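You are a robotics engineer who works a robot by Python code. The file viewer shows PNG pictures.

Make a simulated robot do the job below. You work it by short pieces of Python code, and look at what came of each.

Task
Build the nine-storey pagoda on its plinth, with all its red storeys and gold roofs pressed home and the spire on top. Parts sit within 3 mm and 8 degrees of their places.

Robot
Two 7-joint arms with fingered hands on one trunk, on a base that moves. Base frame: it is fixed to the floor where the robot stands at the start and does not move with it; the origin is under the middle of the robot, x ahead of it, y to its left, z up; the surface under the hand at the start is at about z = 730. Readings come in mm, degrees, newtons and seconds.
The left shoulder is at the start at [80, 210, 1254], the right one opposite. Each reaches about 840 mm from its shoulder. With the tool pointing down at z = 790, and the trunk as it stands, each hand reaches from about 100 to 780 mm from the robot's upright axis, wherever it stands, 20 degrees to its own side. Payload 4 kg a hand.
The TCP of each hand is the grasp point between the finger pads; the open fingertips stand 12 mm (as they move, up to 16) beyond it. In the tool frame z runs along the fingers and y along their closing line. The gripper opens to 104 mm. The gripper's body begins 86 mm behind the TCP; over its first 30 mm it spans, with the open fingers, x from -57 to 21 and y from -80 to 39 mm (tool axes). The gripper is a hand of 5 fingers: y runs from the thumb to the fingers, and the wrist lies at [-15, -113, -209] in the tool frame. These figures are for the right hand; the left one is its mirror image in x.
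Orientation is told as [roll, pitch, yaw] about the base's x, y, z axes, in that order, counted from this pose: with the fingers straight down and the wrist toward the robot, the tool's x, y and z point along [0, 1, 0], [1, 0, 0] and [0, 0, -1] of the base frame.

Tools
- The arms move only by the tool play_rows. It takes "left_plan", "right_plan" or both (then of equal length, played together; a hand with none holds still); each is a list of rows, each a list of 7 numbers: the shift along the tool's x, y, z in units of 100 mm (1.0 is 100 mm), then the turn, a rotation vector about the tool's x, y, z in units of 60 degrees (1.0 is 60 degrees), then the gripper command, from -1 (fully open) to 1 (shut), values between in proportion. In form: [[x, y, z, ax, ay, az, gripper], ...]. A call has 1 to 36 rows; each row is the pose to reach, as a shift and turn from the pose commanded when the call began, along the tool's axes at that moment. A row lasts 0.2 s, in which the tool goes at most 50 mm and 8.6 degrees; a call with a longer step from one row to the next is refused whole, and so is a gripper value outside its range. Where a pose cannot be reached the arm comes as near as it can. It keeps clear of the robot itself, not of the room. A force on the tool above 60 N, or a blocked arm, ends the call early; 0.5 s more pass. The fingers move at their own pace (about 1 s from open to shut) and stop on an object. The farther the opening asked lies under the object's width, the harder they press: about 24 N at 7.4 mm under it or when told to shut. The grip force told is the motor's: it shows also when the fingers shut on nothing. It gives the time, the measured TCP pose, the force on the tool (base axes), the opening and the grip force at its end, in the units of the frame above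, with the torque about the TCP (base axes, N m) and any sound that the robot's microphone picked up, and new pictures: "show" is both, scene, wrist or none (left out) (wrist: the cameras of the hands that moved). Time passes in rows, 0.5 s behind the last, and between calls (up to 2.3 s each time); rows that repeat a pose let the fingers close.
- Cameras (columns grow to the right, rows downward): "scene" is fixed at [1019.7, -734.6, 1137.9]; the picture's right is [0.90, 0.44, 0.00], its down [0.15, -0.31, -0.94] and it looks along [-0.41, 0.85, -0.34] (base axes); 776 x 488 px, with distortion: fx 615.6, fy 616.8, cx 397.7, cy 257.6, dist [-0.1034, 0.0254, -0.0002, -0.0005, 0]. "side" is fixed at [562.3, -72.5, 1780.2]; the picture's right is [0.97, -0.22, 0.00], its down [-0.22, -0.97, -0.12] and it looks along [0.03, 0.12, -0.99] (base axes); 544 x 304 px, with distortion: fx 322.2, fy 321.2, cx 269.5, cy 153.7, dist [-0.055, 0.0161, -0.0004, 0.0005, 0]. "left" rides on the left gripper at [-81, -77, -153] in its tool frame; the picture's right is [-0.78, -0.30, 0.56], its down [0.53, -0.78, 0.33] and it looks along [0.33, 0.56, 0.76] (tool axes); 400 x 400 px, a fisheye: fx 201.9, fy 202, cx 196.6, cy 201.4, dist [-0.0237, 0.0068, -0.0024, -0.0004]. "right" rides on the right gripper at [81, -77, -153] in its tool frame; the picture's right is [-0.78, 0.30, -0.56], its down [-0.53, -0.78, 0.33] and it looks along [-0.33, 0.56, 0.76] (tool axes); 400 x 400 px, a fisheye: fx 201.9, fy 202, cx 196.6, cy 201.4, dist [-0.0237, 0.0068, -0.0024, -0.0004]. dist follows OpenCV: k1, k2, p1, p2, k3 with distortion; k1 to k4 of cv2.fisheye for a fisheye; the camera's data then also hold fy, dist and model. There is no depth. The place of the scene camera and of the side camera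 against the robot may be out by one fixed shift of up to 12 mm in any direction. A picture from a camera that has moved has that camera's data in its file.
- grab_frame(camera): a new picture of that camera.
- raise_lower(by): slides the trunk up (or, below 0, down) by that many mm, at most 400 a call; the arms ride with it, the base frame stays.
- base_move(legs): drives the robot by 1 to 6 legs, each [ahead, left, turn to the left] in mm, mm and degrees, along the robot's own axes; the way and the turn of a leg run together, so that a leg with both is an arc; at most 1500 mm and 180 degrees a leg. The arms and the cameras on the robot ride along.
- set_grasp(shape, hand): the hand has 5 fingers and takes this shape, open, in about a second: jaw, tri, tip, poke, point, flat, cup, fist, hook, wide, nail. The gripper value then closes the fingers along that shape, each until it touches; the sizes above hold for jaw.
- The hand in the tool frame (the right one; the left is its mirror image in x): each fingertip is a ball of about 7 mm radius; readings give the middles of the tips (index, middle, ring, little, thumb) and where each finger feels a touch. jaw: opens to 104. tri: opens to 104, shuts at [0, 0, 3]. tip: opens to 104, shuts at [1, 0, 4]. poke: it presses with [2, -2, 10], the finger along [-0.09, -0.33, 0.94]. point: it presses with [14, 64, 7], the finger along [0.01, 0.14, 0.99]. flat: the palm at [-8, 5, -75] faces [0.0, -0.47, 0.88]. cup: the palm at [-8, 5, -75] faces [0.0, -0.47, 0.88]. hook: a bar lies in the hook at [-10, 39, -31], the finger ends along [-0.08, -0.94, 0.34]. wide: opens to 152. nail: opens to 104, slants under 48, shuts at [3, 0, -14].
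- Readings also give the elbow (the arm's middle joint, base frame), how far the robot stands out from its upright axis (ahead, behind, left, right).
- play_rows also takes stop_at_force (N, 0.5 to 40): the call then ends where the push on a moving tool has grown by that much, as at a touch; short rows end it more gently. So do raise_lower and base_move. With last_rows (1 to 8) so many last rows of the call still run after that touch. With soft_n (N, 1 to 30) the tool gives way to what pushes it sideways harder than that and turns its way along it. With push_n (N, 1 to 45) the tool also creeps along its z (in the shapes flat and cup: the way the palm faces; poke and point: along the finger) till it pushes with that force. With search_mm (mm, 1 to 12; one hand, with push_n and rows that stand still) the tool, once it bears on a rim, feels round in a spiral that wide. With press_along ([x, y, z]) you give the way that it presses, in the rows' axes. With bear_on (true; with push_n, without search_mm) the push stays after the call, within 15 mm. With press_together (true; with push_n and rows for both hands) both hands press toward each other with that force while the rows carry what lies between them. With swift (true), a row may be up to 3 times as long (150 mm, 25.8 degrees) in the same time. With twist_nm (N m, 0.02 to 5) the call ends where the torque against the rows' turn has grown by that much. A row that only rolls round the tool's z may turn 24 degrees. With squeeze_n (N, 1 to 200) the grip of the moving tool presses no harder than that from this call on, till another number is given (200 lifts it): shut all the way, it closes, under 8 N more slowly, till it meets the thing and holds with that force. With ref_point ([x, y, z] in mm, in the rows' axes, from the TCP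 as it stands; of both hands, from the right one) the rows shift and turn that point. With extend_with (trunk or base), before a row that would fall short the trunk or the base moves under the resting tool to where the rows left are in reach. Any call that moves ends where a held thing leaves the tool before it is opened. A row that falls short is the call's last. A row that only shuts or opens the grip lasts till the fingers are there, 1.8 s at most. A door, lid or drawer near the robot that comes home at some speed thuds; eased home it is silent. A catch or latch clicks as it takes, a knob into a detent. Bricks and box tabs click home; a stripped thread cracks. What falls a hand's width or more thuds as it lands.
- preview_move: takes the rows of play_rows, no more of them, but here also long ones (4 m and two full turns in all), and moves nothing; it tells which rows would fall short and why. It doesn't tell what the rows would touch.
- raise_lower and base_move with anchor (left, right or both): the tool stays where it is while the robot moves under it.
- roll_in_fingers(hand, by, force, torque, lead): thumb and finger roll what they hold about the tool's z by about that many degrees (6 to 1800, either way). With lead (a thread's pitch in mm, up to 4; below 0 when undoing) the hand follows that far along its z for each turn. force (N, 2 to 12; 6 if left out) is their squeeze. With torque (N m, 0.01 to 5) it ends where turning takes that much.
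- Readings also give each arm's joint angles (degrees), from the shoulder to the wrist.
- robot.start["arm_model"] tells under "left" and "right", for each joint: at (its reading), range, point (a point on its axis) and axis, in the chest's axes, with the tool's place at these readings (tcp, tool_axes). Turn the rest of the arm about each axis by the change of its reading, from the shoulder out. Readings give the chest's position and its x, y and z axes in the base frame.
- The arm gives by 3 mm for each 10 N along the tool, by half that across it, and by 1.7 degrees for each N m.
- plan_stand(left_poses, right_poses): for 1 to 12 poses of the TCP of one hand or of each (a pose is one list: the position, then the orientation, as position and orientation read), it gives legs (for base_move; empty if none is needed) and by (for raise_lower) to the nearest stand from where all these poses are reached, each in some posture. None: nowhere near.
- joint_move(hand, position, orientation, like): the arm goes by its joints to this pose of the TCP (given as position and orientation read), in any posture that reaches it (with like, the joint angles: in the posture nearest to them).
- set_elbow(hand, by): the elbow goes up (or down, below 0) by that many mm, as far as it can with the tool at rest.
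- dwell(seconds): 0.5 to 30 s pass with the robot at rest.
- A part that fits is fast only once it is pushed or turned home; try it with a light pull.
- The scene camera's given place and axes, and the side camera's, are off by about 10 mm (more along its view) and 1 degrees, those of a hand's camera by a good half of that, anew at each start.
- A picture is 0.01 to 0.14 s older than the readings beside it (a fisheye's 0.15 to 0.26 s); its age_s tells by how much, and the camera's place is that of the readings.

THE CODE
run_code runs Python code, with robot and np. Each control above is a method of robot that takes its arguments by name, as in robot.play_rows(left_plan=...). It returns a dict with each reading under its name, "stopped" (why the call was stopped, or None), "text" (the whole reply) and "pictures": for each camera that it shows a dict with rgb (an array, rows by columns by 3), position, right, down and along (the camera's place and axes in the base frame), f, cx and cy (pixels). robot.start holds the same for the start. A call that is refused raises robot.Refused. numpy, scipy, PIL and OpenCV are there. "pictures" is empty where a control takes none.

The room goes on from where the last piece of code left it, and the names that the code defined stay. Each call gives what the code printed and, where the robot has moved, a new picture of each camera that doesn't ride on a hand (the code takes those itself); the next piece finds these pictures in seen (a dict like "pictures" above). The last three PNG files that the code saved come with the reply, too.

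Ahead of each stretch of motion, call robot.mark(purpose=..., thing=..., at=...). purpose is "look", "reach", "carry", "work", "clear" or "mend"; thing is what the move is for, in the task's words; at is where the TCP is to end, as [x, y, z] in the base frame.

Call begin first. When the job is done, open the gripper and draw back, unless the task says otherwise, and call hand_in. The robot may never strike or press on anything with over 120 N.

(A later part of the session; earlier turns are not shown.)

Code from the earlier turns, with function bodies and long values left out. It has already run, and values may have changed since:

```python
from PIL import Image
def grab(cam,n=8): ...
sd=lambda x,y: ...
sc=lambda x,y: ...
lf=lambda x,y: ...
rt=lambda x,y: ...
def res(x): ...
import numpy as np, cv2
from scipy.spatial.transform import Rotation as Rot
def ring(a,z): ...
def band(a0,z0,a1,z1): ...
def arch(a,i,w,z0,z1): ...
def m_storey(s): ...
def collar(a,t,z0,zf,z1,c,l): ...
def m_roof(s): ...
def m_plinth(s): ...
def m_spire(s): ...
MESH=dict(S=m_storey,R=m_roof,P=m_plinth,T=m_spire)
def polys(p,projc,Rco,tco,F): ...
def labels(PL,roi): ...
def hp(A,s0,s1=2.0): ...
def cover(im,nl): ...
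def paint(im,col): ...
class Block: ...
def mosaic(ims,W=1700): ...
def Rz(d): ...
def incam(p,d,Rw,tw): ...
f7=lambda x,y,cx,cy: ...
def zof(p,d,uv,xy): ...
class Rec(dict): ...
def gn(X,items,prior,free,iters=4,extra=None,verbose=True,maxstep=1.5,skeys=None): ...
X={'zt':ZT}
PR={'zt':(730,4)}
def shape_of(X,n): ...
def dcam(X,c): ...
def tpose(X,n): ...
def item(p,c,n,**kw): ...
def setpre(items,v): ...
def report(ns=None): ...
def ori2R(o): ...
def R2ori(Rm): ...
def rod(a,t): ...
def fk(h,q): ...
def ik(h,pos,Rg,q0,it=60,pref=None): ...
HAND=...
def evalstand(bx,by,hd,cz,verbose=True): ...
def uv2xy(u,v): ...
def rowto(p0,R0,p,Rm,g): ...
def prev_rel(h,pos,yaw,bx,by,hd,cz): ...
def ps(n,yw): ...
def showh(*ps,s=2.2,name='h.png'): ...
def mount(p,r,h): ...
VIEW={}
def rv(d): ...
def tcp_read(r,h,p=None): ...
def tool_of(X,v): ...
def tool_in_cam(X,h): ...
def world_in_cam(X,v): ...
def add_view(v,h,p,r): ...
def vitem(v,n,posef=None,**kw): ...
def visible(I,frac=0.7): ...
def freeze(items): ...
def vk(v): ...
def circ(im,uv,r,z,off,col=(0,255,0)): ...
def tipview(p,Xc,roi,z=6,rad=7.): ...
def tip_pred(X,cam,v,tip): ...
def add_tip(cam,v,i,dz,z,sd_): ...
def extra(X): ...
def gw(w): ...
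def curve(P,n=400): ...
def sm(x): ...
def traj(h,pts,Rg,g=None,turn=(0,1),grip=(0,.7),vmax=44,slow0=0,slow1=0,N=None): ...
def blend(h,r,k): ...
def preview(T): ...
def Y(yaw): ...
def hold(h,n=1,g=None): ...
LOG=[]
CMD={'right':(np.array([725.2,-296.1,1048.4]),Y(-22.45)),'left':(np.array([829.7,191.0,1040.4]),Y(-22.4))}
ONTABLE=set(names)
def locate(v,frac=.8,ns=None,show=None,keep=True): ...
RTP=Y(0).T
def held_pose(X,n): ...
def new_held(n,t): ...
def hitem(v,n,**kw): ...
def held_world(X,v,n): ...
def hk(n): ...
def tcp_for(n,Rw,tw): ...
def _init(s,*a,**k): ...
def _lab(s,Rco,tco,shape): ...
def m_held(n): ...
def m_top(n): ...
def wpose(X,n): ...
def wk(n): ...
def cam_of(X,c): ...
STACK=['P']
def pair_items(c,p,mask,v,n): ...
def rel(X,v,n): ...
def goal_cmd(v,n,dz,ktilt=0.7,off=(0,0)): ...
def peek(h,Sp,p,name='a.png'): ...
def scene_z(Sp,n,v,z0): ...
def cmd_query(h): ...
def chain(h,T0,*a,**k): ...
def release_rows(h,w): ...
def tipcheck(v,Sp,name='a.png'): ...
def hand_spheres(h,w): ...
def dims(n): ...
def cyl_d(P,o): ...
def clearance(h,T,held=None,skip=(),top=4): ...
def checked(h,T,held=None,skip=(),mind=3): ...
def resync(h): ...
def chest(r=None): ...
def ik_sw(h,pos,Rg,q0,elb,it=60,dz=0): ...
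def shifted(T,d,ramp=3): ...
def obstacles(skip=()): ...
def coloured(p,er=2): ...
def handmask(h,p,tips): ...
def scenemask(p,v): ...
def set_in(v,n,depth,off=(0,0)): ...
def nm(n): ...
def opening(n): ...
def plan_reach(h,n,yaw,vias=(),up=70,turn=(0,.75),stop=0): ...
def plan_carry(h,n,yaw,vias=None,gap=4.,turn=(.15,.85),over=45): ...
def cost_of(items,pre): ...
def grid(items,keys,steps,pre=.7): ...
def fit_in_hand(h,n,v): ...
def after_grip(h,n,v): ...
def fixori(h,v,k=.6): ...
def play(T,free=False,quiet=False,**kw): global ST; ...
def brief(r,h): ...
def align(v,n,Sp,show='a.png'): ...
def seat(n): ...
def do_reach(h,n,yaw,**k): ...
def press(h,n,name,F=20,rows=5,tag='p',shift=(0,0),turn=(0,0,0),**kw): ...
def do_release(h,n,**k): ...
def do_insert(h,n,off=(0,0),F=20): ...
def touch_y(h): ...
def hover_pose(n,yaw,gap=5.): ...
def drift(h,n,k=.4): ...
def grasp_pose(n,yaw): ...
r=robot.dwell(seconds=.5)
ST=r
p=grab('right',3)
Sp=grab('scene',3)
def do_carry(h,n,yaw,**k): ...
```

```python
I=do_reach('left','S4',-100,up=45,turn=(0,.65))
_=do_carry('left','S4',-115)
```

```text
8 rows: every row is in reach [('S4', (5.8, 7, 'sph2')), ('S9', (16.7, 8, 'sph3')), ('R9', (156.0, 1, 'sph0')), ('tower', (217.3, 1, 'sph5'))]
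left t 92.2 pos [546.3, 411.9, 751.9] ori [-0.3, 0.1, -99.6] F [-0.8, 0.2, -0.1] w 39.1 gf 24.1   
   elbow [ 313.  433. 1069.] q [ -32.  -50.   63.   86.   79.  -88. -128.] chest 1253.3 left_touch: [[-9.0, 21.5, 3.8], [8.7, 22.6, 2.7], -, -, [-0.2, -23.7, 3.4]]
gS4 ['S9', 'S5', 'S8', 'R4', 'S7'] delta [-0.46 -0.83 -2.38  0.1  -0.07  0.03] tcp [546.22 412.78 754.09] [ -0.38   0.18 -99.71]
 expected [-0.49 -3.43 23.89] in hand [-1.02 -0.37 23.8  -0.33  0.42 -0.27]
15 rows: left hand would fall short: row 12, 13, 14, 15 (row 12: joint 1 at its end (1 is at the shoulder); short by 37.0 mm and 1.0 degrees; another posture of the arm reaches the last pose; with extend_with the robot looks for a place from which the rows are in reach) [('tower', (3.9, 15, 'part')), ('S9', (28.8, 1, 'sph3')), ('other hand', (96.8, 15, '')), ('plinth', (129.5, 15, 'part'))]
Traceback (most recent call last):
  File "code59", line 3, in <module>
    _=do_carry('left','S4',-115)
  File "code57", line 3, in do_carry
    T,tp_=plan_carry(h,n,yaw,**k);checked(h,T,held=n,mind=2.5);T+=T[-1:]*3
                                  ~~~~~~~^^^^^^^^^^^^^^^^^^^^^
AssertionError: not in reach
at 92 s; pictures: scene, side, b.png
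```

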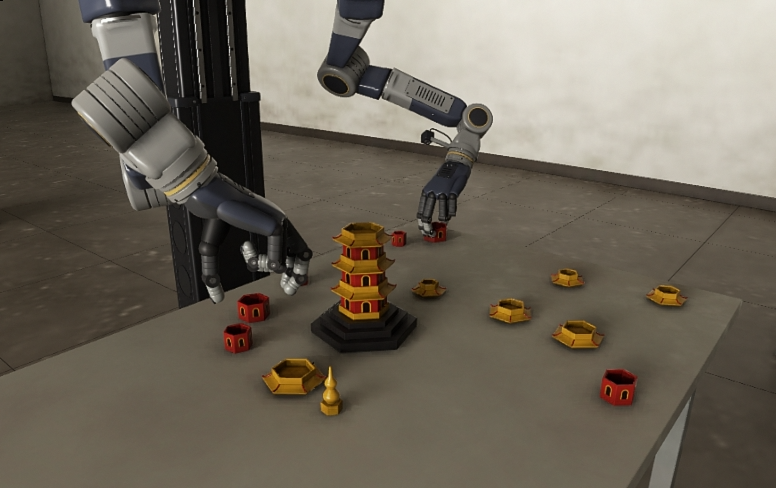

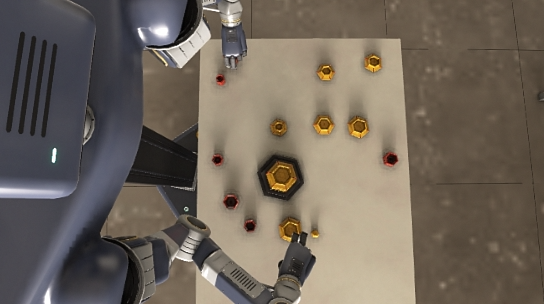

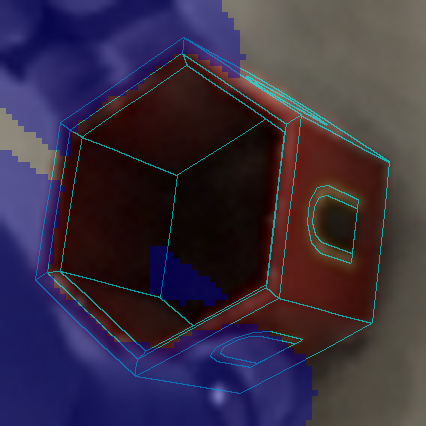

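```python
p0=CMD['left'][0]
for yw in(-115,-55):
  for vias in(None,[p0+[30,-10,90],[700,200,900],[650,60,965]],[p0+[0,-10,70],[580,200,830],[610,100,965]],[p0+[0,0,130],[600,250,965],[615,100,975]]):
    T,tp_=plan_carry('left','S4',yw,vias=vias)
    print(yw,len(T),[preview({'left':shifted(T,d)})[:90] for d in([0,0,0],[-12,-8,10])],clearance('left',T,'S4')[:2])
```

```text
-115 15 ['left hand would fall short: row 12, 13, 14, 15 (row 12: joint 1 at its end (1 is at the sh', 'left hand would fall short: row 11, 12, 13, 14, 15 (row 11: joint 1 at its end (1 is at th'] [('tower', (3.9, 15, 'part')), ('S9', (28.8, 1, 'sph3'))]
-115 15 ['left hand would fall short: row 11, 12, 13, 14, 15 (row 11: joint 1 at its end (1 is at th', 'left hand would fall short: row 11, 12, 13, 14, 15 (row 11: joint 1 at its end (1 is at th'] [('tower', (3.9, 15, 'part')), ('S9', (30.8, 1, 'sph3'))]
-115 14 ['left hand would fall short: row 11, 12, 13, 14 (row 11: joint 1 at its end (1 is at the sh', 'left hand would fall short: row 11, 12, 13, 14 (row 11: joint 1 at its end (1 is at the sh'] [('tower', (3.9, 14, 'part')), ('S9', (28.2, 1, 'sph3'))]
-115 16 ['left hand would fall short: row 12, 13, 14, 15, 16 (row 12: joint 1 at its end (1 is at th', 'left hand would fall short: row 12, 13, 14, 15, 16 (row 12: joint 1 at its end (1 is at th'] [('tower', (3.9, 16, 'part')), ('S9', (29.6, 1, 'sph3'))]
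-55 15 ["left hand would fall short: row 10, 11, 12 (row 10: the arm would meet the robot's body; s", 'left hand would fall short: row 9, 10, 11, 12, 13, 14, 15 (row 9: the arm would meet the r'] [('tower', (3.9, 15, 'part')), ('S9', (28.8, 1, 'sph3'))]
-55 15 ['every row is in reach', 'every row is in reach'] [('tower', (3.9, 15, 'part')), ('S9', (30.8, 1, 'sph3'))]
-55 14 ['every row is in reach', "left hand would fall short: row 9, 10 (row 9: the arm would meet the robot's body; short b"] [('tower', (3.9, 14, 'part')), ('S9', (28.2, 1, 'sph3'))]
-55 16 ['left hand would fall short: row 10, 11, 12, 13, 14, 15, 16 (row 10: the arm would meet the', 'left hand would fall short: row 9, 10, 11, 12, 13, 14, 15, 16 (row 9: the arm would meet t'] [('tower', (3.9, 16, 'part')), ('S9', (29.6, 1, 'sph3'))]
at 92 s; pictures: scene, side
```

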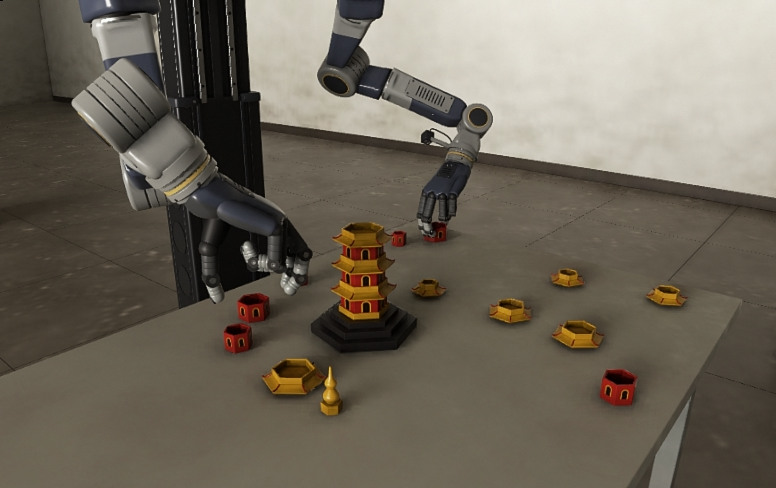

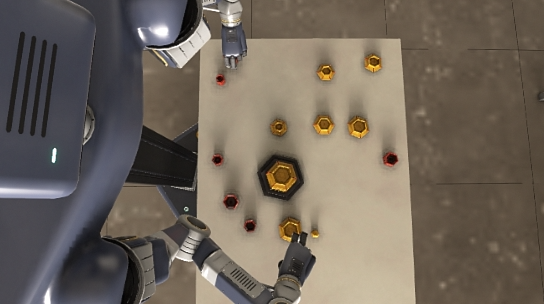

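```python
_=do_carry('left','S4',-55,vias=[p0+[30,-10,90],[700,200,900],[650,60,965]])
```

```text
15 rows: every row is in reach [('tower', (3.9, 15, 'part')), ('S9', (30.8, 1, 'sph3')), ('other hand', (97.2, 15, '')), ('R9', (128.6, 7, 'part'))]
left t 96.7 pos [618.6, -22.3, 915.5] ori [-0.1, -0.2, -55.0] F [-0.2, -0.2, -0.1] w 36.6 gf 23.7   
   elbow [460. 307. 957.] q [-73.  -7.  33. 126.  -2. -83.   9.] chest 1253.1 left_touch: [[-9.1, 22.4, 4.1], [9.4, 21.7, 4.0], -, -, [-0.7, -24.1, 2.8]]
hS4 ['R8', 'R9', 'S5', 'R7', 'S8', 'R6', 'R4', 'S7'] delta [-1.52  0.68 -0.46  0.16  0.04 -0.04] tcp [618.19 -24.15 915.69] [ -0.01  -0.06 -54.87]
  pre 1.3 [-1.79 -2.87 26.59] [-0.05 -0.13  0.32]
  pre 0.6 [-2.  -2.6 27. ] [0.26 0.56 0.28]
  pre 0 [-2.08 -2.52 27.37] [0.32 0.77 0.12]
 held [-1.36 -1.7  22.53  0.42  0.75 -0.11] sd [0.14 0.2  0.23 0.32 0.43 0.29] 
 tcp [618.4  -24.31 915.79] [ -0.03  -0.01 -54.87] cmd [619.56 -21.51 915.97] [  0.06  -0.12 -54.89] top [618.38 -21.19 865.89   4.91] rim,home [21.4 11.6]
at 97 s; pictures: scene, side, a.png
```

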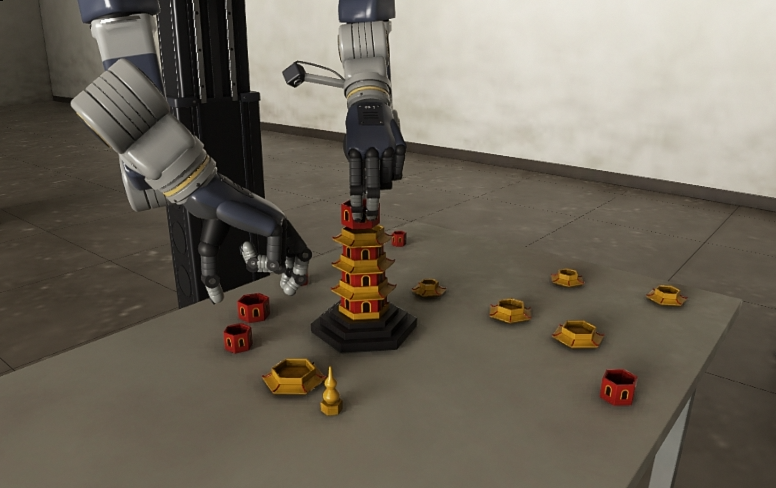

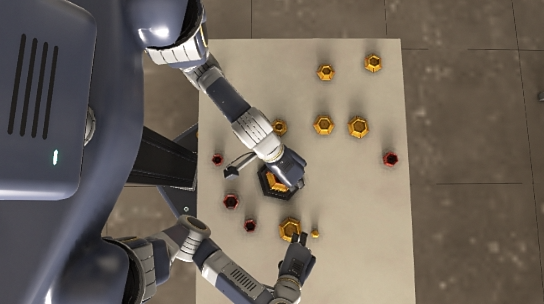

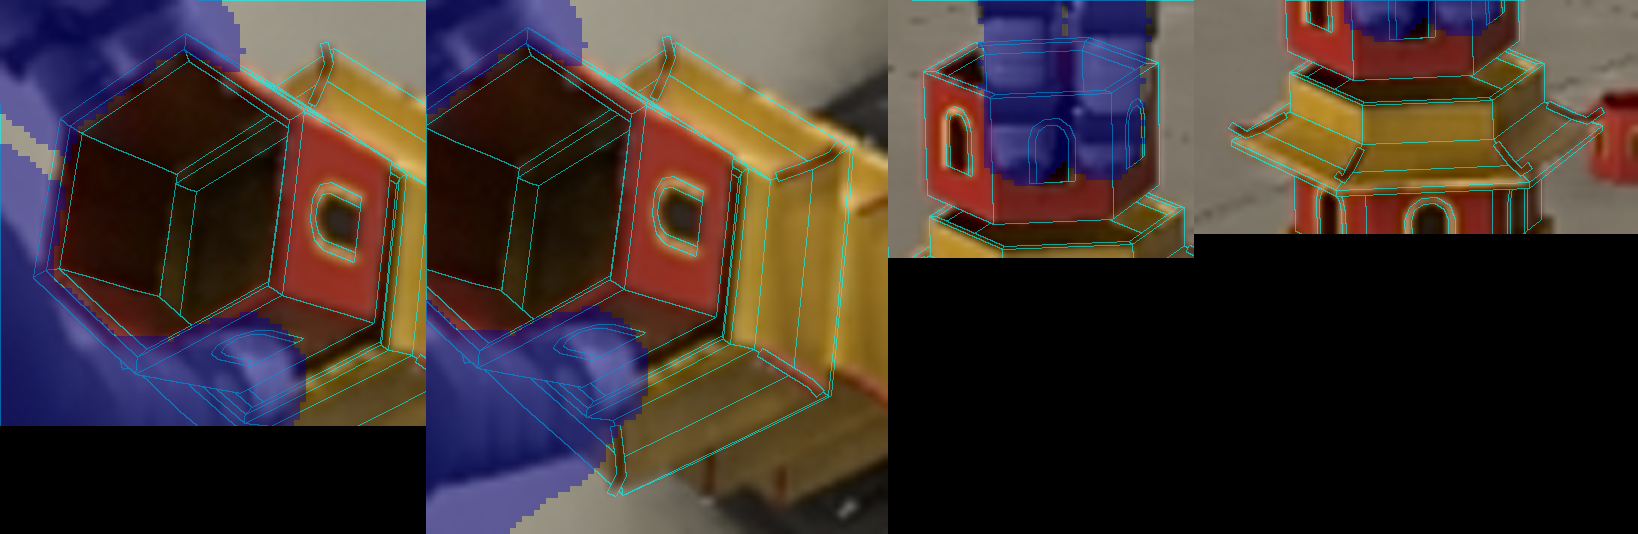

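```python
do_insert('left','S4',off=drift('left','S4',.25))
```

```text
left t 97.7 pos [620.5, -19.7, 910.2] ori [0.4, -0.8, -55.0] F [-0.6, -1.6, 5.8] w 36.7 gf 24.3   
   elbow [460. 322. 959.] q [-73. -10.  32. 126.  -1. -80.  10.] chest 1253.3 left_touch: [[-9.1, 22.0, 4.5], [9.2, 22.4, 3.5], -, -, [-0.2, -23.5, 3.5]]
  S4 sits at [618.86 -20.85 885.5    4.76] above the one below: 19.61
  shift [-0.15 -0.4 ] (0, 0, 0)
left t 98.9 pos [619.1, -22.5, 904.8] ori [0.4, -1.0, -55.0] F [-3.0, -0.5, 17.5] w 37.1 gf 23.9   
   elbow [463. 324. 961.] q [-73. -10.  32. 125.  -2. -79.  10.] chest 1252.6 left_touch: [[-9.1, 21.3, 4.4], [9.5, 20.5, 2.3], -, -, [-0.2, -25.2, 3.3]]
  S4 sits at [618.28 -21.2  877.21   4.76] above the one below: 11.31
  home would be 11.60
  heard [None, None] height over home -0.28
Traceback (most recent call last):
  File "code62", line 2, in <module>
    do_insert('left','S4',off=drift('left','S4',.25))
    ~~~~~~~~~^^^^^^^^^^^^^^^^^^^^^^^^^^^^^^^^^^^^^^^^
  File "code52", line 15, in do_insert
    assert any(s_ and 'snap' in s_ for s_ in snaps) and X[f'W{n}.z']-b-home<1.2,'not home'
           ^^^^^^^^^^^^^^^^^^^^^^^^^^^^^^^^^^^^^^^^^^^^^^^^^^^^^^^^^^^^^^^^^^^^
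AssertionError: not home
at 99 s; pictures: scene, side, a.png, b.png
```

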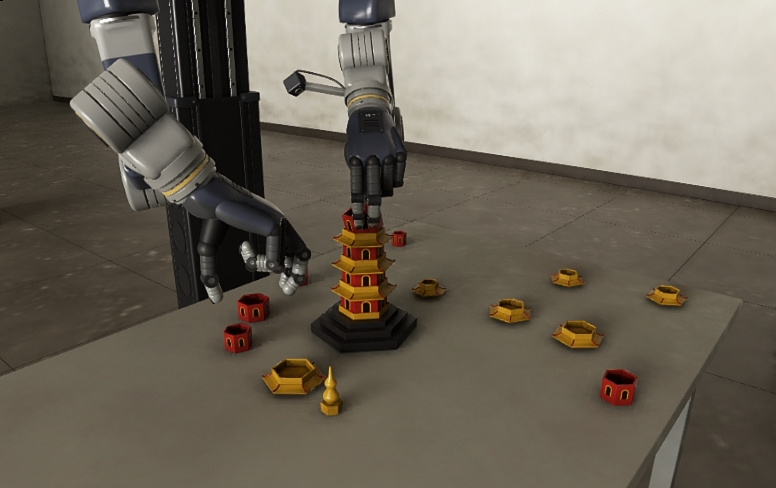

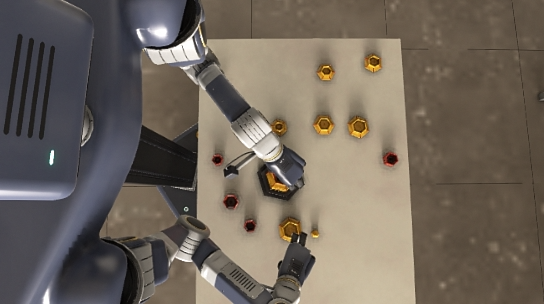

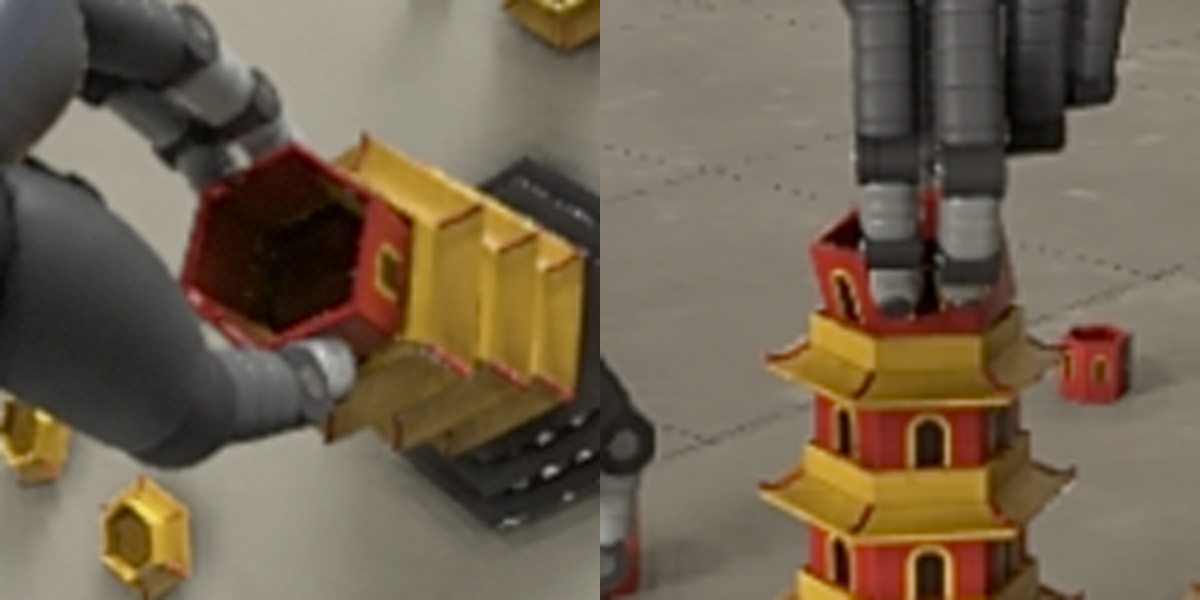

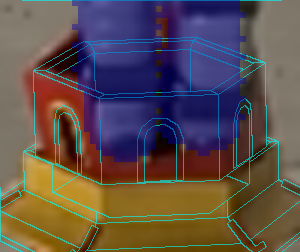

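```python
n='S4';v='tS4';p=grab('left',3);add_view(v,'left',p,ST);Sp=grab('scene',3)
lm=locate(v,ns=[q for q in ONTABLE if q not in('P','T')],keep=False)
A=pair_items(v,p,VIEW[v]['mask'],v,n)[:1]+pair_items('scene',Sp,scenemask(Sp,v),v,n)[:1]
best=None
for ty in range(-20,21,4):
    for dx in(-2,0,2):
        Rp=RTP@rv([ty,0,0]);t=np.array([-1.3+dx,-1.8,3.5])-Rp@[0,0,19]
        for j,v_ in enumerate(list(t)+[ty,0,0]): X[f'H{n}.{j}']=float(v_)
        c=cost_of(A,1.)
        if best is None or c<best[0]: best=(c,[X[k] for k in hk(n)])
print(best)
for k,v_ in zip(hk(n),best[1]): X[k]=v_;PR[k]=(v_,3)
_=align(v,n,Sp)
```

```text
tS4 ['R8', 'R9', 'S5', 'R7', 'S8', 'R6', 'R4', 'S7'] delta [-0.21 -0.08 -1.29  0.12  0.14 -0.  ] tcp [619.24 -22.82 905.32] [  0.54  -0.93 -55.01]
(1722.754883452688, [2.6503221255374267, -1.8, 22.084804413942305, 12.0, 0.0, 0.0])
tS4 ['R8', 'R9', 'S5', 'R7', 'S8', 'R6', 'R4', 'S7'] delta [-0.24  0.18 -1.64  0.23  0.13 -0.02] tcp [619.36 -23.05 905.68] [  0.54  -0.82 -54.99]
  pre 1.3 [ 2.59  1.23 19.42] [13.84  0.62  0.04]
  pre 0.6 [ 2.38  0.85 19.58] [13.25  0.37 -0.41]
  pre 0 [ 1.86  1.18 19.61] [12.95  1.27 -0.26]
 held [ 2.   -2.47 19.85 12.57  0.89 -0.58] sd [0.17 0.22 0.23 0.43 0.52 0.33] 
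 tcp [619.86 -22.84 905.87] [  0.44  -0.79 -54.98] cmd [621.55 -19.71 896.74] [  0.47  -0.74 -55.  ] top [618.5  -20.99 866.39   4.94] rim,home [21.4 11.6]
at 99 s; pictures: a.png
```

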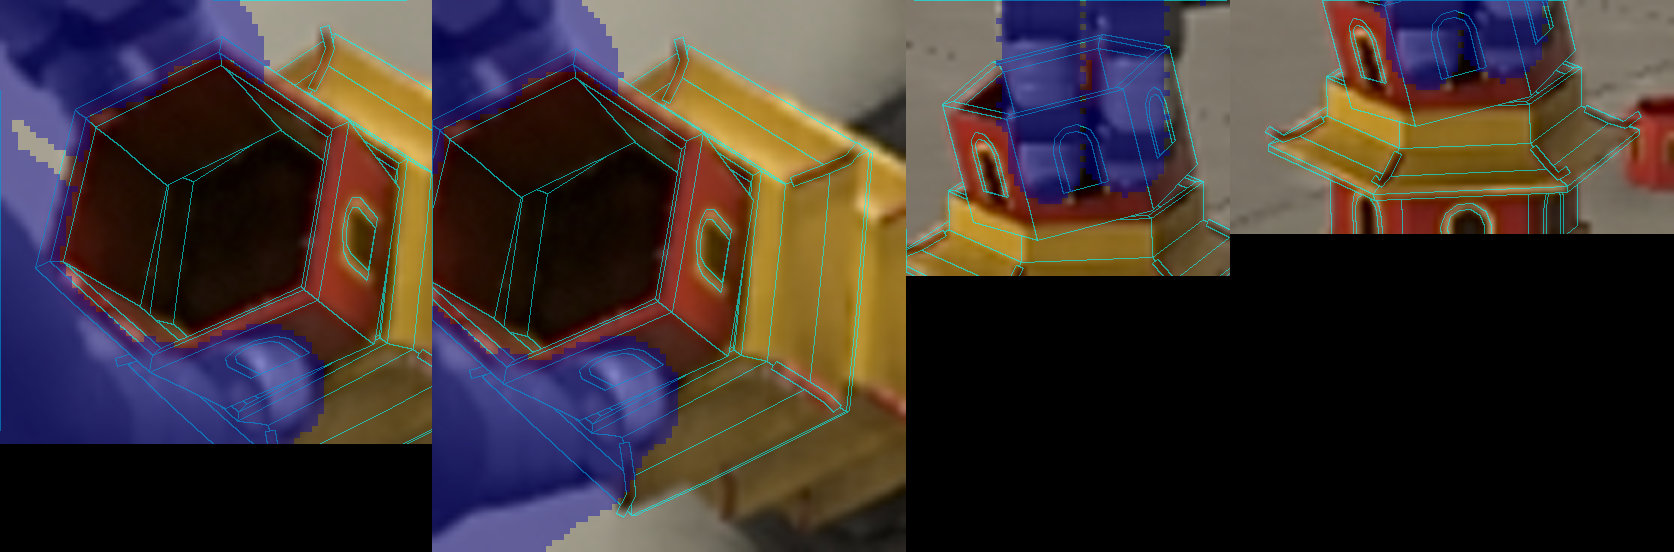

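```python
def rel(X,v,n):
    Rw,tw=held_world(X,v,n);Rq,tq=wpose(X,STACK[-1])
    k=round(np.degrees(np.arctan2((Rq.T@Rw)[1,0],(Rq.T@Rw)[0,0]))/60)
    return tw-tq,np.degrees(Rot.from_matrix(Rw@(Rq@Rz(60*k)).T).as_rotvec())
print(rel(X,v,n))
resync('left');c0,R0_=CMD['left'];t,Rt=tool_of(X,v);Rw,tw=held_world(X,v,n);d,e=rel(X,v,n);Rq,tq=wpose(X,STACK[-1])
lat=np.r_[(c0-t)[:2]*.5,0]
T=[(np.r_[c0[:2],t[2]-1.5],R0_,1.)]
for f,z in[(.15,23.),(.55,25.),(1,25.),(1,24.5),(1,24.5),(1,24.5)]:
    Q=rv(-e*f);b=tq+np.r_[d[:2]*(1-f),z];T.append((b+Q@(t-tw)+lat,Q@R0_,1.))
print([q[0].round(1).tolist() for q in T],preview({'left':T}))
assert preview({'left':T}).startswith('every')
robot.mark(purpose='mend',thing=nm('S4'),at=T[-1][0].round(1).tolist())
r=play({'left':T});p=grab('left',3);add_view('hS4','left',p,r);Sp=grab('scene',3)
for k in hk(n): PR[k]=(X[k],2)
_=align('hS4',n,Sp)
```

```text
(array([ 1.86,  1.18, 19.61]), array([  7.54, -10.6 ,  -0.4 ]))
[[621.6, -19.7, 904.4], [621.0, -21.1, 909.3], [621.8, -20.5, 911.4], [622.6, -19.8, 911.2], [622.6, -19.8, 910.7], [622.6, -19.8, 910.7], [622.6, -19.8, 910.7]] every row is in reach
left t 100.4 pos [623.7, -19.1, 910.7] ori [-12.8, -0.8, -54.5] F [-0.1, 0.4, -0.7] w 36.8 gf 23.8   
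   elbow [453. 323. 960.] q [-66. -11.  38. 125.  18. -78.   5.] chest 1252.5 left_touch: [[-9.5, 21.1, 4.2], [8.8, 21.8, 3.0], -, -, [0.6, -24.2, 2.7]]
hS4 ['R8', 'R9', 'S5', 'S8', 'R6', 'R4', 'S7'] delta [-1.91  0.86 -0.77  0.23  0.09  0.01] tcp [622.62 -20.96 910.98] [-12.71  -0.61 -54.53]
  pre 1.3 [ 0.05 -0.36 24.2 ] [-2.9   4.74  0.17]
  pre 0.6 [-0.02 -1.11 23.42] [-4.09  6.05 -0.76]
  pre 0 [ 0.04 -0.99 23.4 ] [-4.09  6.25 -0.95]
 held [ 0.23 -1.89 21.76  5.31  0.97 -1.33] sd [0.15 0.24 0.24 0.37 0.45 0.32] 
 tcp [623.08 -20.94 910.96] [-12.78  -0.56 -54.52] cmd [622.57 -20.02 910.55] [-12.64  -0.68 -54.49] top [618.32 -21.25 866.27   4.95] rim,home [21.4 11.6]
at 100 s; pictures: scene, side, a.png
```

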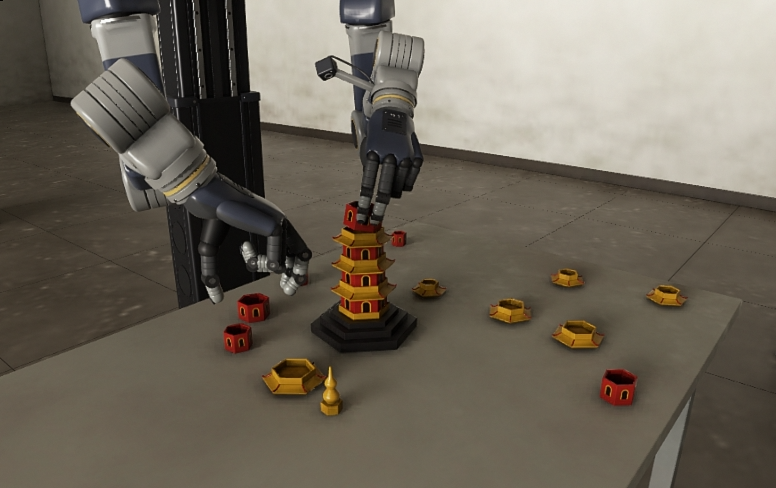

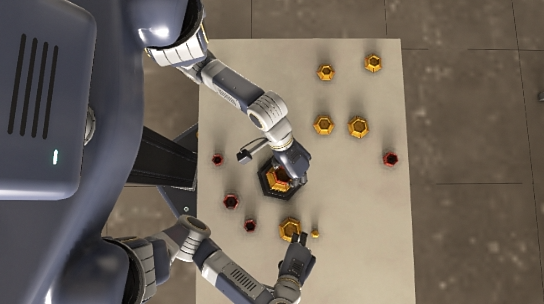

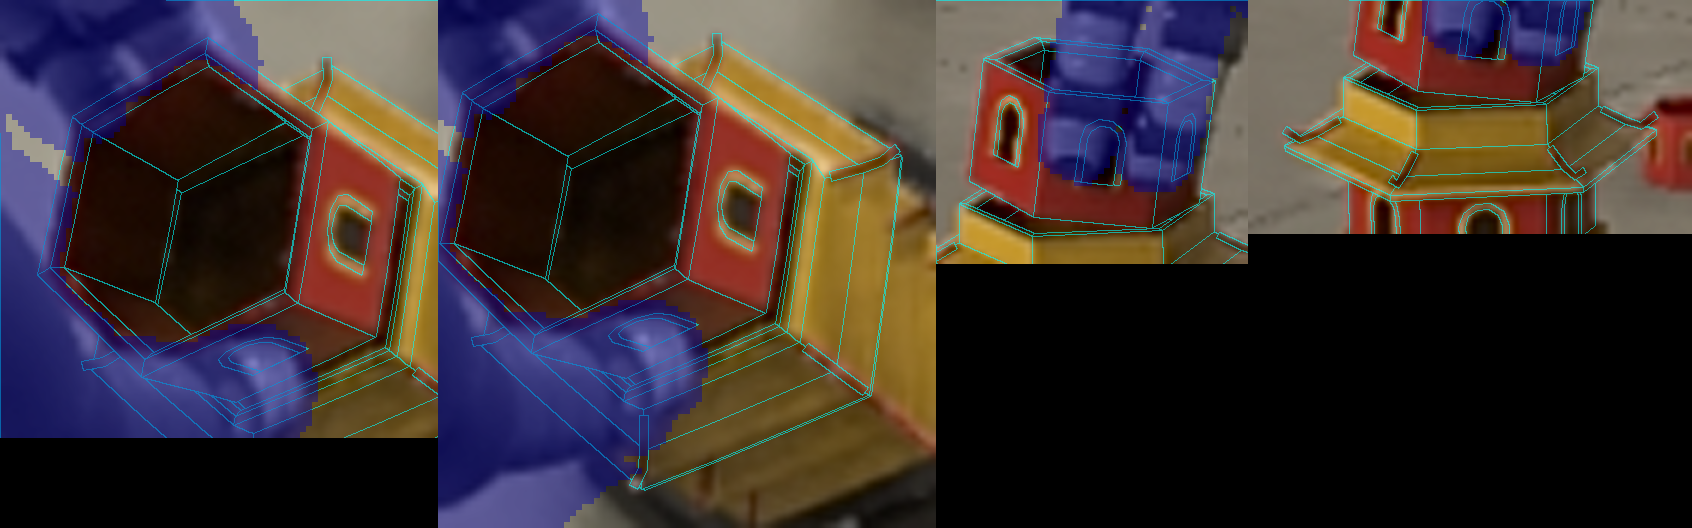

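```python
pa,Ra=goal_cmd('hS4',n,23.2,ktilt=1.)
Rh=CMD['left'][1]@Rot.from_rotvec(.5*Rot.from_matrix(CMD['left'][1].T@Ra).as_rotvec()).as_matrix()
T=[((pa+CMD['left'][0])/2+[0,0,.5],Rh,1.)]+[(pa,Ra,1.)]*4
robot.mark(purpose='mend',thing=nm('S4'),at=pa.round(1).tolist())
r=play({'left':T});p=grab('left',3);add_view('hS4','left',p,r);Sp=grab('scene',3)
for k in hk(n): PR[k]=(X[k],1.5)
_=align('hS4',n,Sp)
```

```text
left t 101.5 pos [620.5, -20.2, 910.5] ori [-5.4, -1.1, -53.5] F [-0.1, -0.1, -0.4] w 35.9 gf 23.8   
   elbow [456. 325. 964.] q [-69. -11.  33. 126.   6. -79.  10.] chest 1252.5 left_touch: [[-9.2, 21.9, 4.9], [9.6, 21.9, 2.7], -, -, [-0.2, -24.8, 3.3]]
hS4 ['R8', 'R9', 'S5', 'S8', 'R6', 'R4', 'S7'] delta [-0.66  0.48 -1.05  0.15  0.16  0.05] tcp [620.07 -21.44 910.67] [ -5.27  -1.   -53.58]
  pre 1.3 [-0.48 -0.65 22.4 ] [-1.11  0.39  1.18]
  pre 0.6 [-0.32 -0.98 22.33] [-1.23  0.63  0.68]
  pre 0 [-0.39 -0.91 22.69] [-0.83  0.99  0.51]
 held [-0.29 -1.57 22.16  4.07  0.8  -0.93] sd [0.15 0.24 0.25 0.34 0.46 0.27] 
 tcp [620.76 -21.65 910.71] [ -5.37  -0.86 -53.57] cmd [620.13 -20.4  910.67] [ -5.23  -1.01 -53.61] top [618.51 -21.15 865.97   4.94] rim,home [21.4 11.6]
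at 102 s; pictures: scene, side, a.png
```

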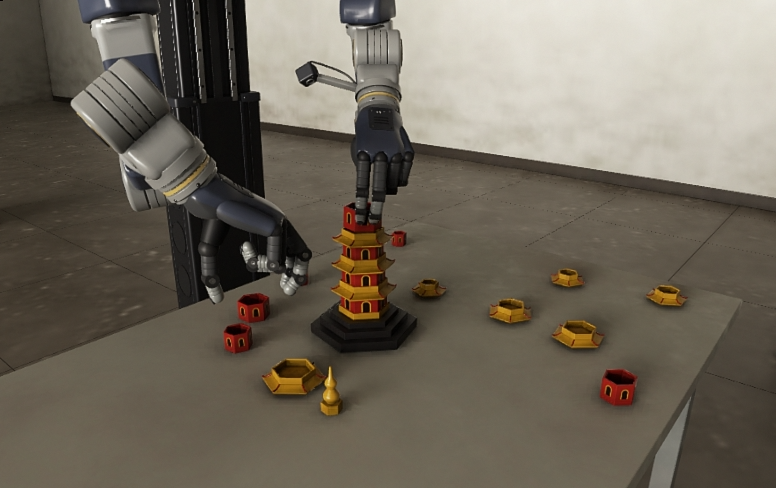

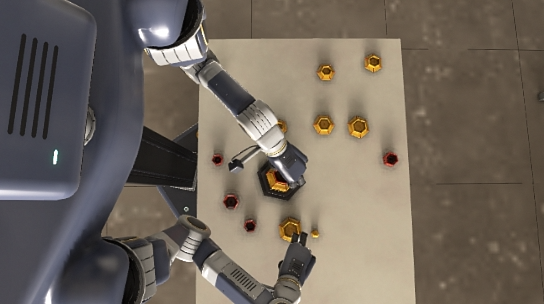

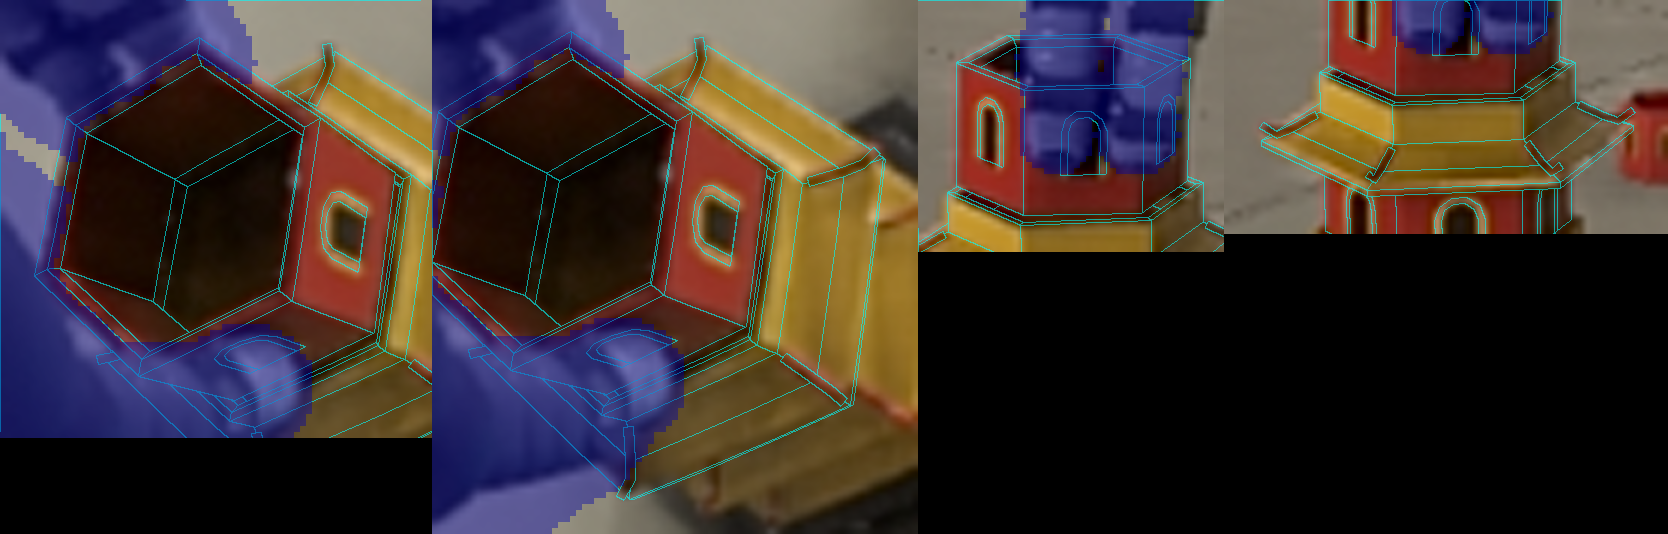

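```python
def fkw(r,h):
    c,Rc=chest(r);return Rc@fk(h,r[h+'_joint angles'])[0]+c
for r in LOG[-5:]: print(fkw(r,'left'),r['left_position'])
d,e=rel(X,'hS4',n);pa,Ra=goal_cmd('hS4',n,21.4,ktilt=.7,off=.5*d[:2])
robot.mark(purpose='carry',thing=nm('S4'),at=(pa-[0,0,9.8]).round(1).tolist())
r=play({'left':[(pa+[0,0,z],Ra,1.) for z in(.8,-2,-5,-7,-7,-7)]},stop_at_force=4)
p=grab('left',3);add_view('sS4','left',p,r);Sp=grab('scene',3)
print(fkw(r,'left'));peek('left',Sp,p)
```

```text
[616.92 -21.35 917.37] [618.6, -22.3, 915.5]
[618.9  -17.83 909.82] [620.5, -19.7, 910.2]
[618.83 -21.54 905.57] [619.1, -22.5, 904.8]
[620.17 -19.14 910.77] [623.7, -19.1, 910.7]
[618.38 -19.74 911.23] [620.5, -20.2, 910.5]
left t 102.9 pos [619.9, -20.4, 907.5] ori [-4.4, -1.1, -54.2] F [0.0, 0.3, 0.0] w 36.2 gf 23.7   | STOP stopped in row 4 (left hand): the force on the tool changed by as much
   elbow [458. 325. 964.] q [-69. -11.  32. 126.   5. -78.  10.] chest 1252.5 left_touch: [[-9.0, 21.2, 3.9], [9.2, 22.0, 2.6], -, -, [0.0, -24.1, 2.9]]
[618.49 -19.99 908.14]
at 103 s; pictures: scene, side, a.png
```

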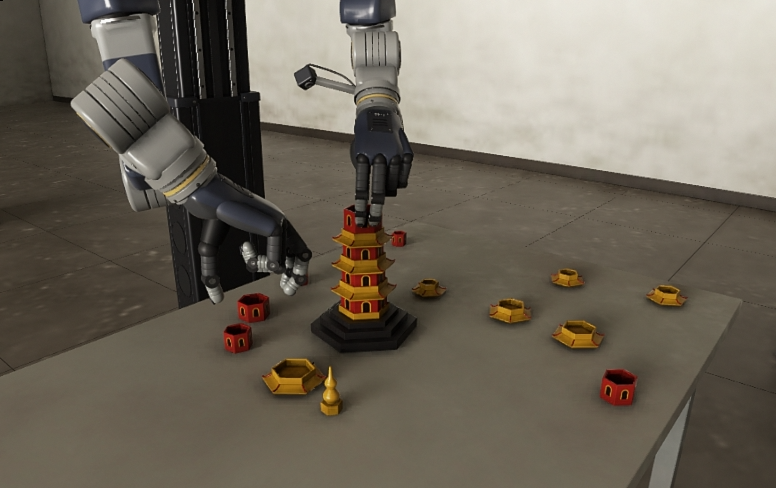

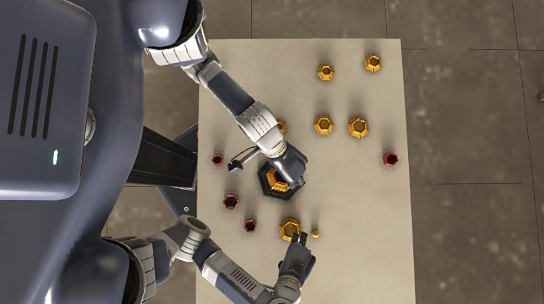

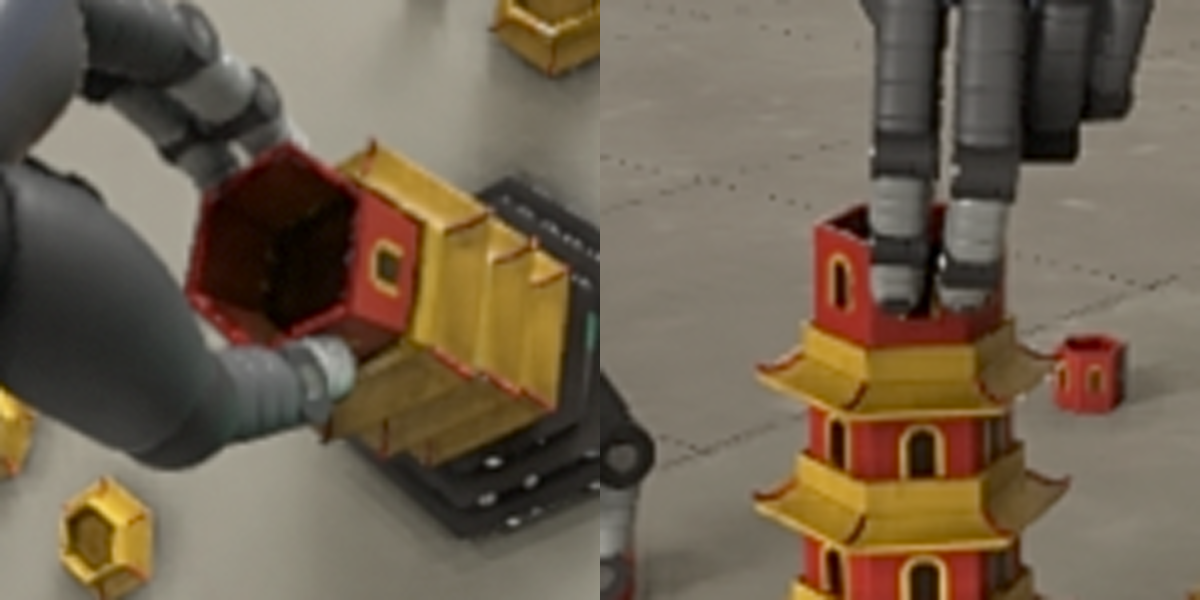

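```python
def m_held(n):
    if n[0]=='S':
        def f(s):
            F=m_storey(s)[1:];dz=SUNK[0]
            if dz>0:
                for i,(l,q) in enumerate(F):
                    if 14<=l<20: q=q.copy();q[:,2]=np.maximum(q[:,2],dz);F[i]=(l,q)
            return F
        return f
    return MESH[n[0]]
SUNK=[1.3]
for k in hk(n): PR[k]=(X[k],1.5)
_=align('sS4',n,Sp);SUNK[0]=0
```

```text
sS4 ['R8', 'R9', 'S5', 'S8', 'R6', 'R4', 'S7'] delta [-0.44  1.47 -0.88  0.1   0.11 -0.04] tcp [620.83 -21.67 907.82] [ -4.32  -1.07 -54.12]
  pre 1.3 [-0.07 -0.49 19.26] [-0.21  0.83  0.58]
  pre 0.6 [ 0.07 -0.49 18.92] [-0.21  0.88  0.26]
  pre 0 [ 0.1  -0.73 18.6 ] [-0.34  1.23 -0.17]
 held [-0.61 -1.98 22.81  3.17  1.51 -1.09] sd [0.14 0.23 0.23 0.32 0.39 0.28] 
 tcp [621.15 -21.67 907.84] [ -4.38  -1.03 -54.12] cmd [620.34 -20.46 908.25] [ -4.32  -1.02 -54.13] top [618.22 -21.04 866.51   4.89] rim,home [21.4 11.6]
at 103 s; pictures: a.png
```

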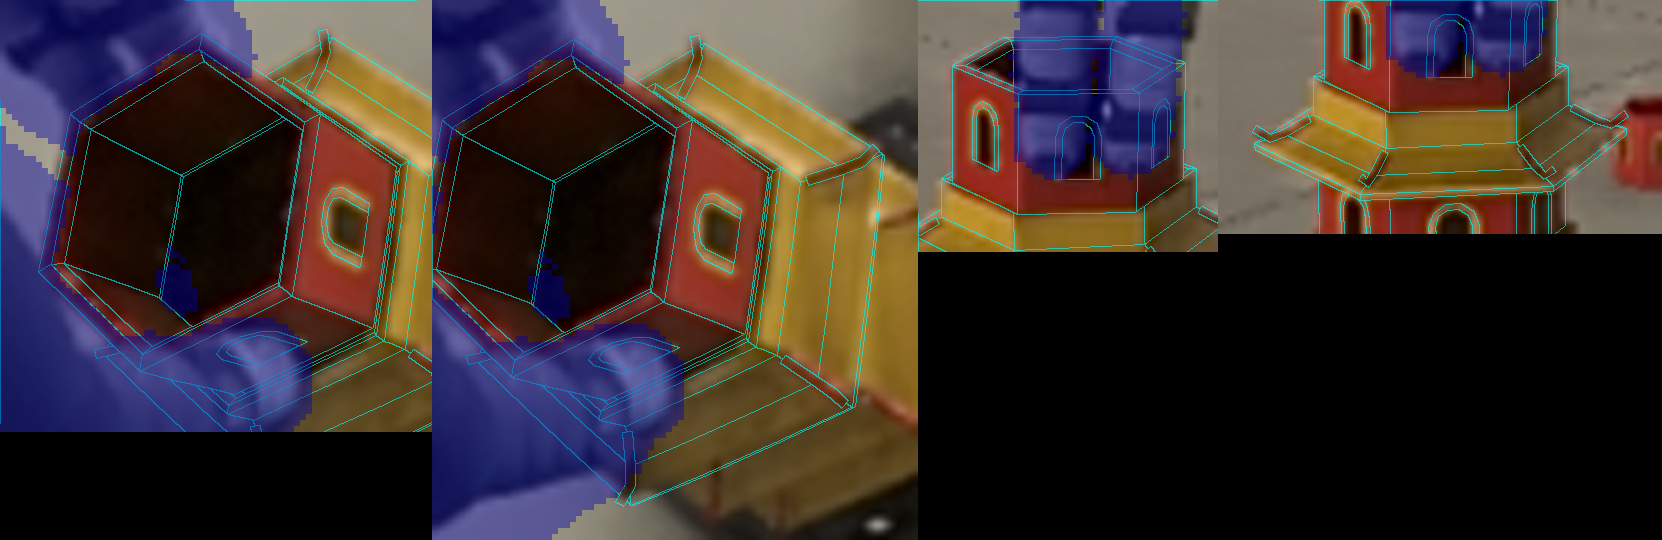

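```python
I,Sp=press('left','S4',nm('S4'),F=18,rows=6,shift=(0,.3),turn=(0.2,-.6,0),press_along=(CMD['left'][1].T@[0,0,-1]).round(4).tolist())
Image.fromarray(I['b'].show()).save('b.png')
```

```text
left t 104.2 pos [619.6, -19.9, 899.5] ori [-3.6, -1.7, -54.3] F [-0.2, 1.4, 18.7] w 36.8 gf 23.9 | HEARD snap 
   elbow [456. 332. 963.] q [-69. -12.  31. 125.   4. -75.  11.] chest 1252.9 left_touch: [[-9.2, 21.6, 3.4], [8.4, 22.6, 3.3], -, -, [0.2, -25.4, 2.2]]
  S4 sits at [618.1  -21.02 877.49   4.69] above the one below: 10.98
  home would be 11.60
at 104 s; pictures: scene, side, a.png, b.png
```

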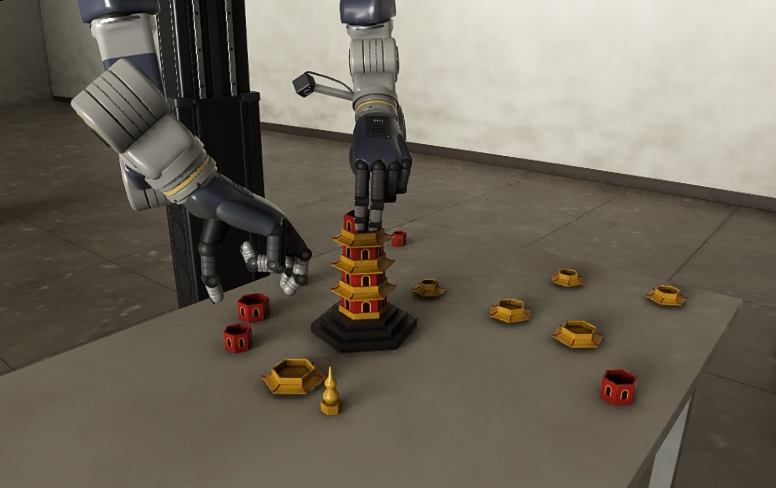

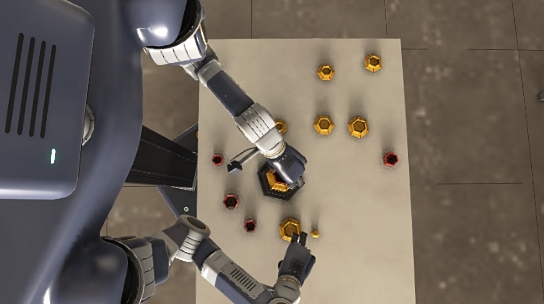

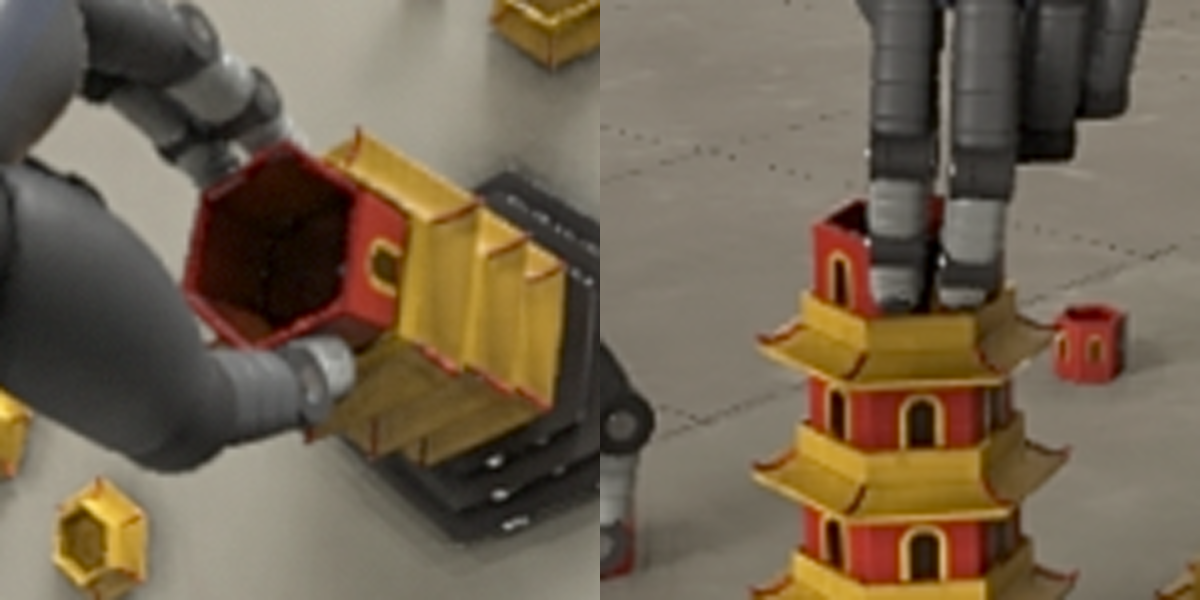

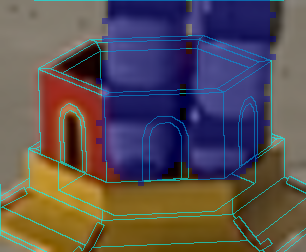

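```python
BIAS={'left':np.array([-.7,-1.5,0.]),'right':np.array([1.8,.2,1.2])}
def hover_pose(n,yaw,gap=5.):
    Rq,tq=wpose(X,STACK[-1]);h=HAND[n];X[f'H{n}.1']=.4*X[f'H{n}.1']+.6*touch_y(h);PR[f'H{n}.1']=(X[f'H{n}.1'],1.5)
    Rp,tp=held_pose(X,n);d=[X[k] for k in hk(n)];Rt=Rz(yaw)@(RTP@rv([.5*d[3],.5*d[4],d[5]])).T
    return tq+[0,0,seat(n)[0]+gap]-Rt@tp-BIAS[h],Rt
def grasp_pose(n,yaw):
    k=round((yaw-X[n+'.yaw'])/60);Rg=Y(X[n+'.yaw']+60*k)
    z={'S':shape_of(X,n).get('h',0)-3.5,'R':21.8}[n[0]]
    return np.array([X[n+'.x'],X[n+'.y'],X['zt']+z])-Rg@[0,-1.5,0],Rg
I=do_release('left','S4',then=[[680,40,975],[830,170,890]],yaw=-58,w2=opening('R5'))
resync('right');fixori('right','cR3',0)
I=do_reach('right','R4',56,up=45,turn=(0,.65))
_=do_carry('right','R4',65,gap=3.5)
```

```text
unload by 7.3
12 every row is in reach [('tower', (4.9, 1, 'sph0')), ('other hand', (102.7, 1, '')), ('R6', (129.0, 9, 'sph0')), ('R5', (135.7, 9, 'sph1'))]
 released; heard None None [831.5, 168.6, 891.7] elbow [530.9, 167.2, 971.3]
  S4 sits at [618.34 -21.02 877.46   5.32] above the one below: 10.94
5 rows: every row is in reach [('R4', (3.3, 5, 'sph0')), ('T', (15.9, 5, 'sph9')), ('plinth', (32.1, 5, 'sph3')), ('tower', (57.3, 5, 'sph5'))]
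right t 111.8 pos [614.2, -187.6, 752.5] ori [-0.1, -0.1, 56.6] F [0.0, -0.4, 1.2] w 38.7 gf 23.9   
   elbow [ 311. -127.  953.] q [-23.   4.  34.  85.  35. -88. -91.] chest 1252.1 right_touch: [[7.6, 22.7, 3.1], [-9.1, 22.9, 4.2], -, -, [0.3, -25.3, 2.4]]
gR4 ['R5', 'R8', 'R9', 'S5', 'R7', 'S8', 'R6', 'S7'] delta [ 0.74 -0.5  -1.39  0.06 -0.2  -0.02] tcp [ 613.56 -187.69  753.86] [-0.3  -0.07 56.59]
 expected [-0.35 -2.59 23.64] in hand [-2.18 -0.35 23.51 -0.05  0.22 -0.4 ]
10 rows: every row is in reach [('tower', (2.3, 10, 'part')), ('T', (18.8, 1, 'sph9')), ('plinth', (42.9, 1, 'sph3')), ('S7', (69.1, 1, 'part'))]
Traceback (most recent call last):
  File "code69", line 14, in <module>
    _=do_carry('right','R4',65,gap=3.5)
  File "code57", line 3, in do_carry
    T,tp_=plan_carry(h,n,yaw,**k);checked(h,T,held=n,mind=2.5);T+=T[-1:]*3
                                  ~~~~~~~^^^^^^^^^^^^^^^^^^^^^
AssertionError: too close
at 112 s; pictures: scene, side, b.png
```

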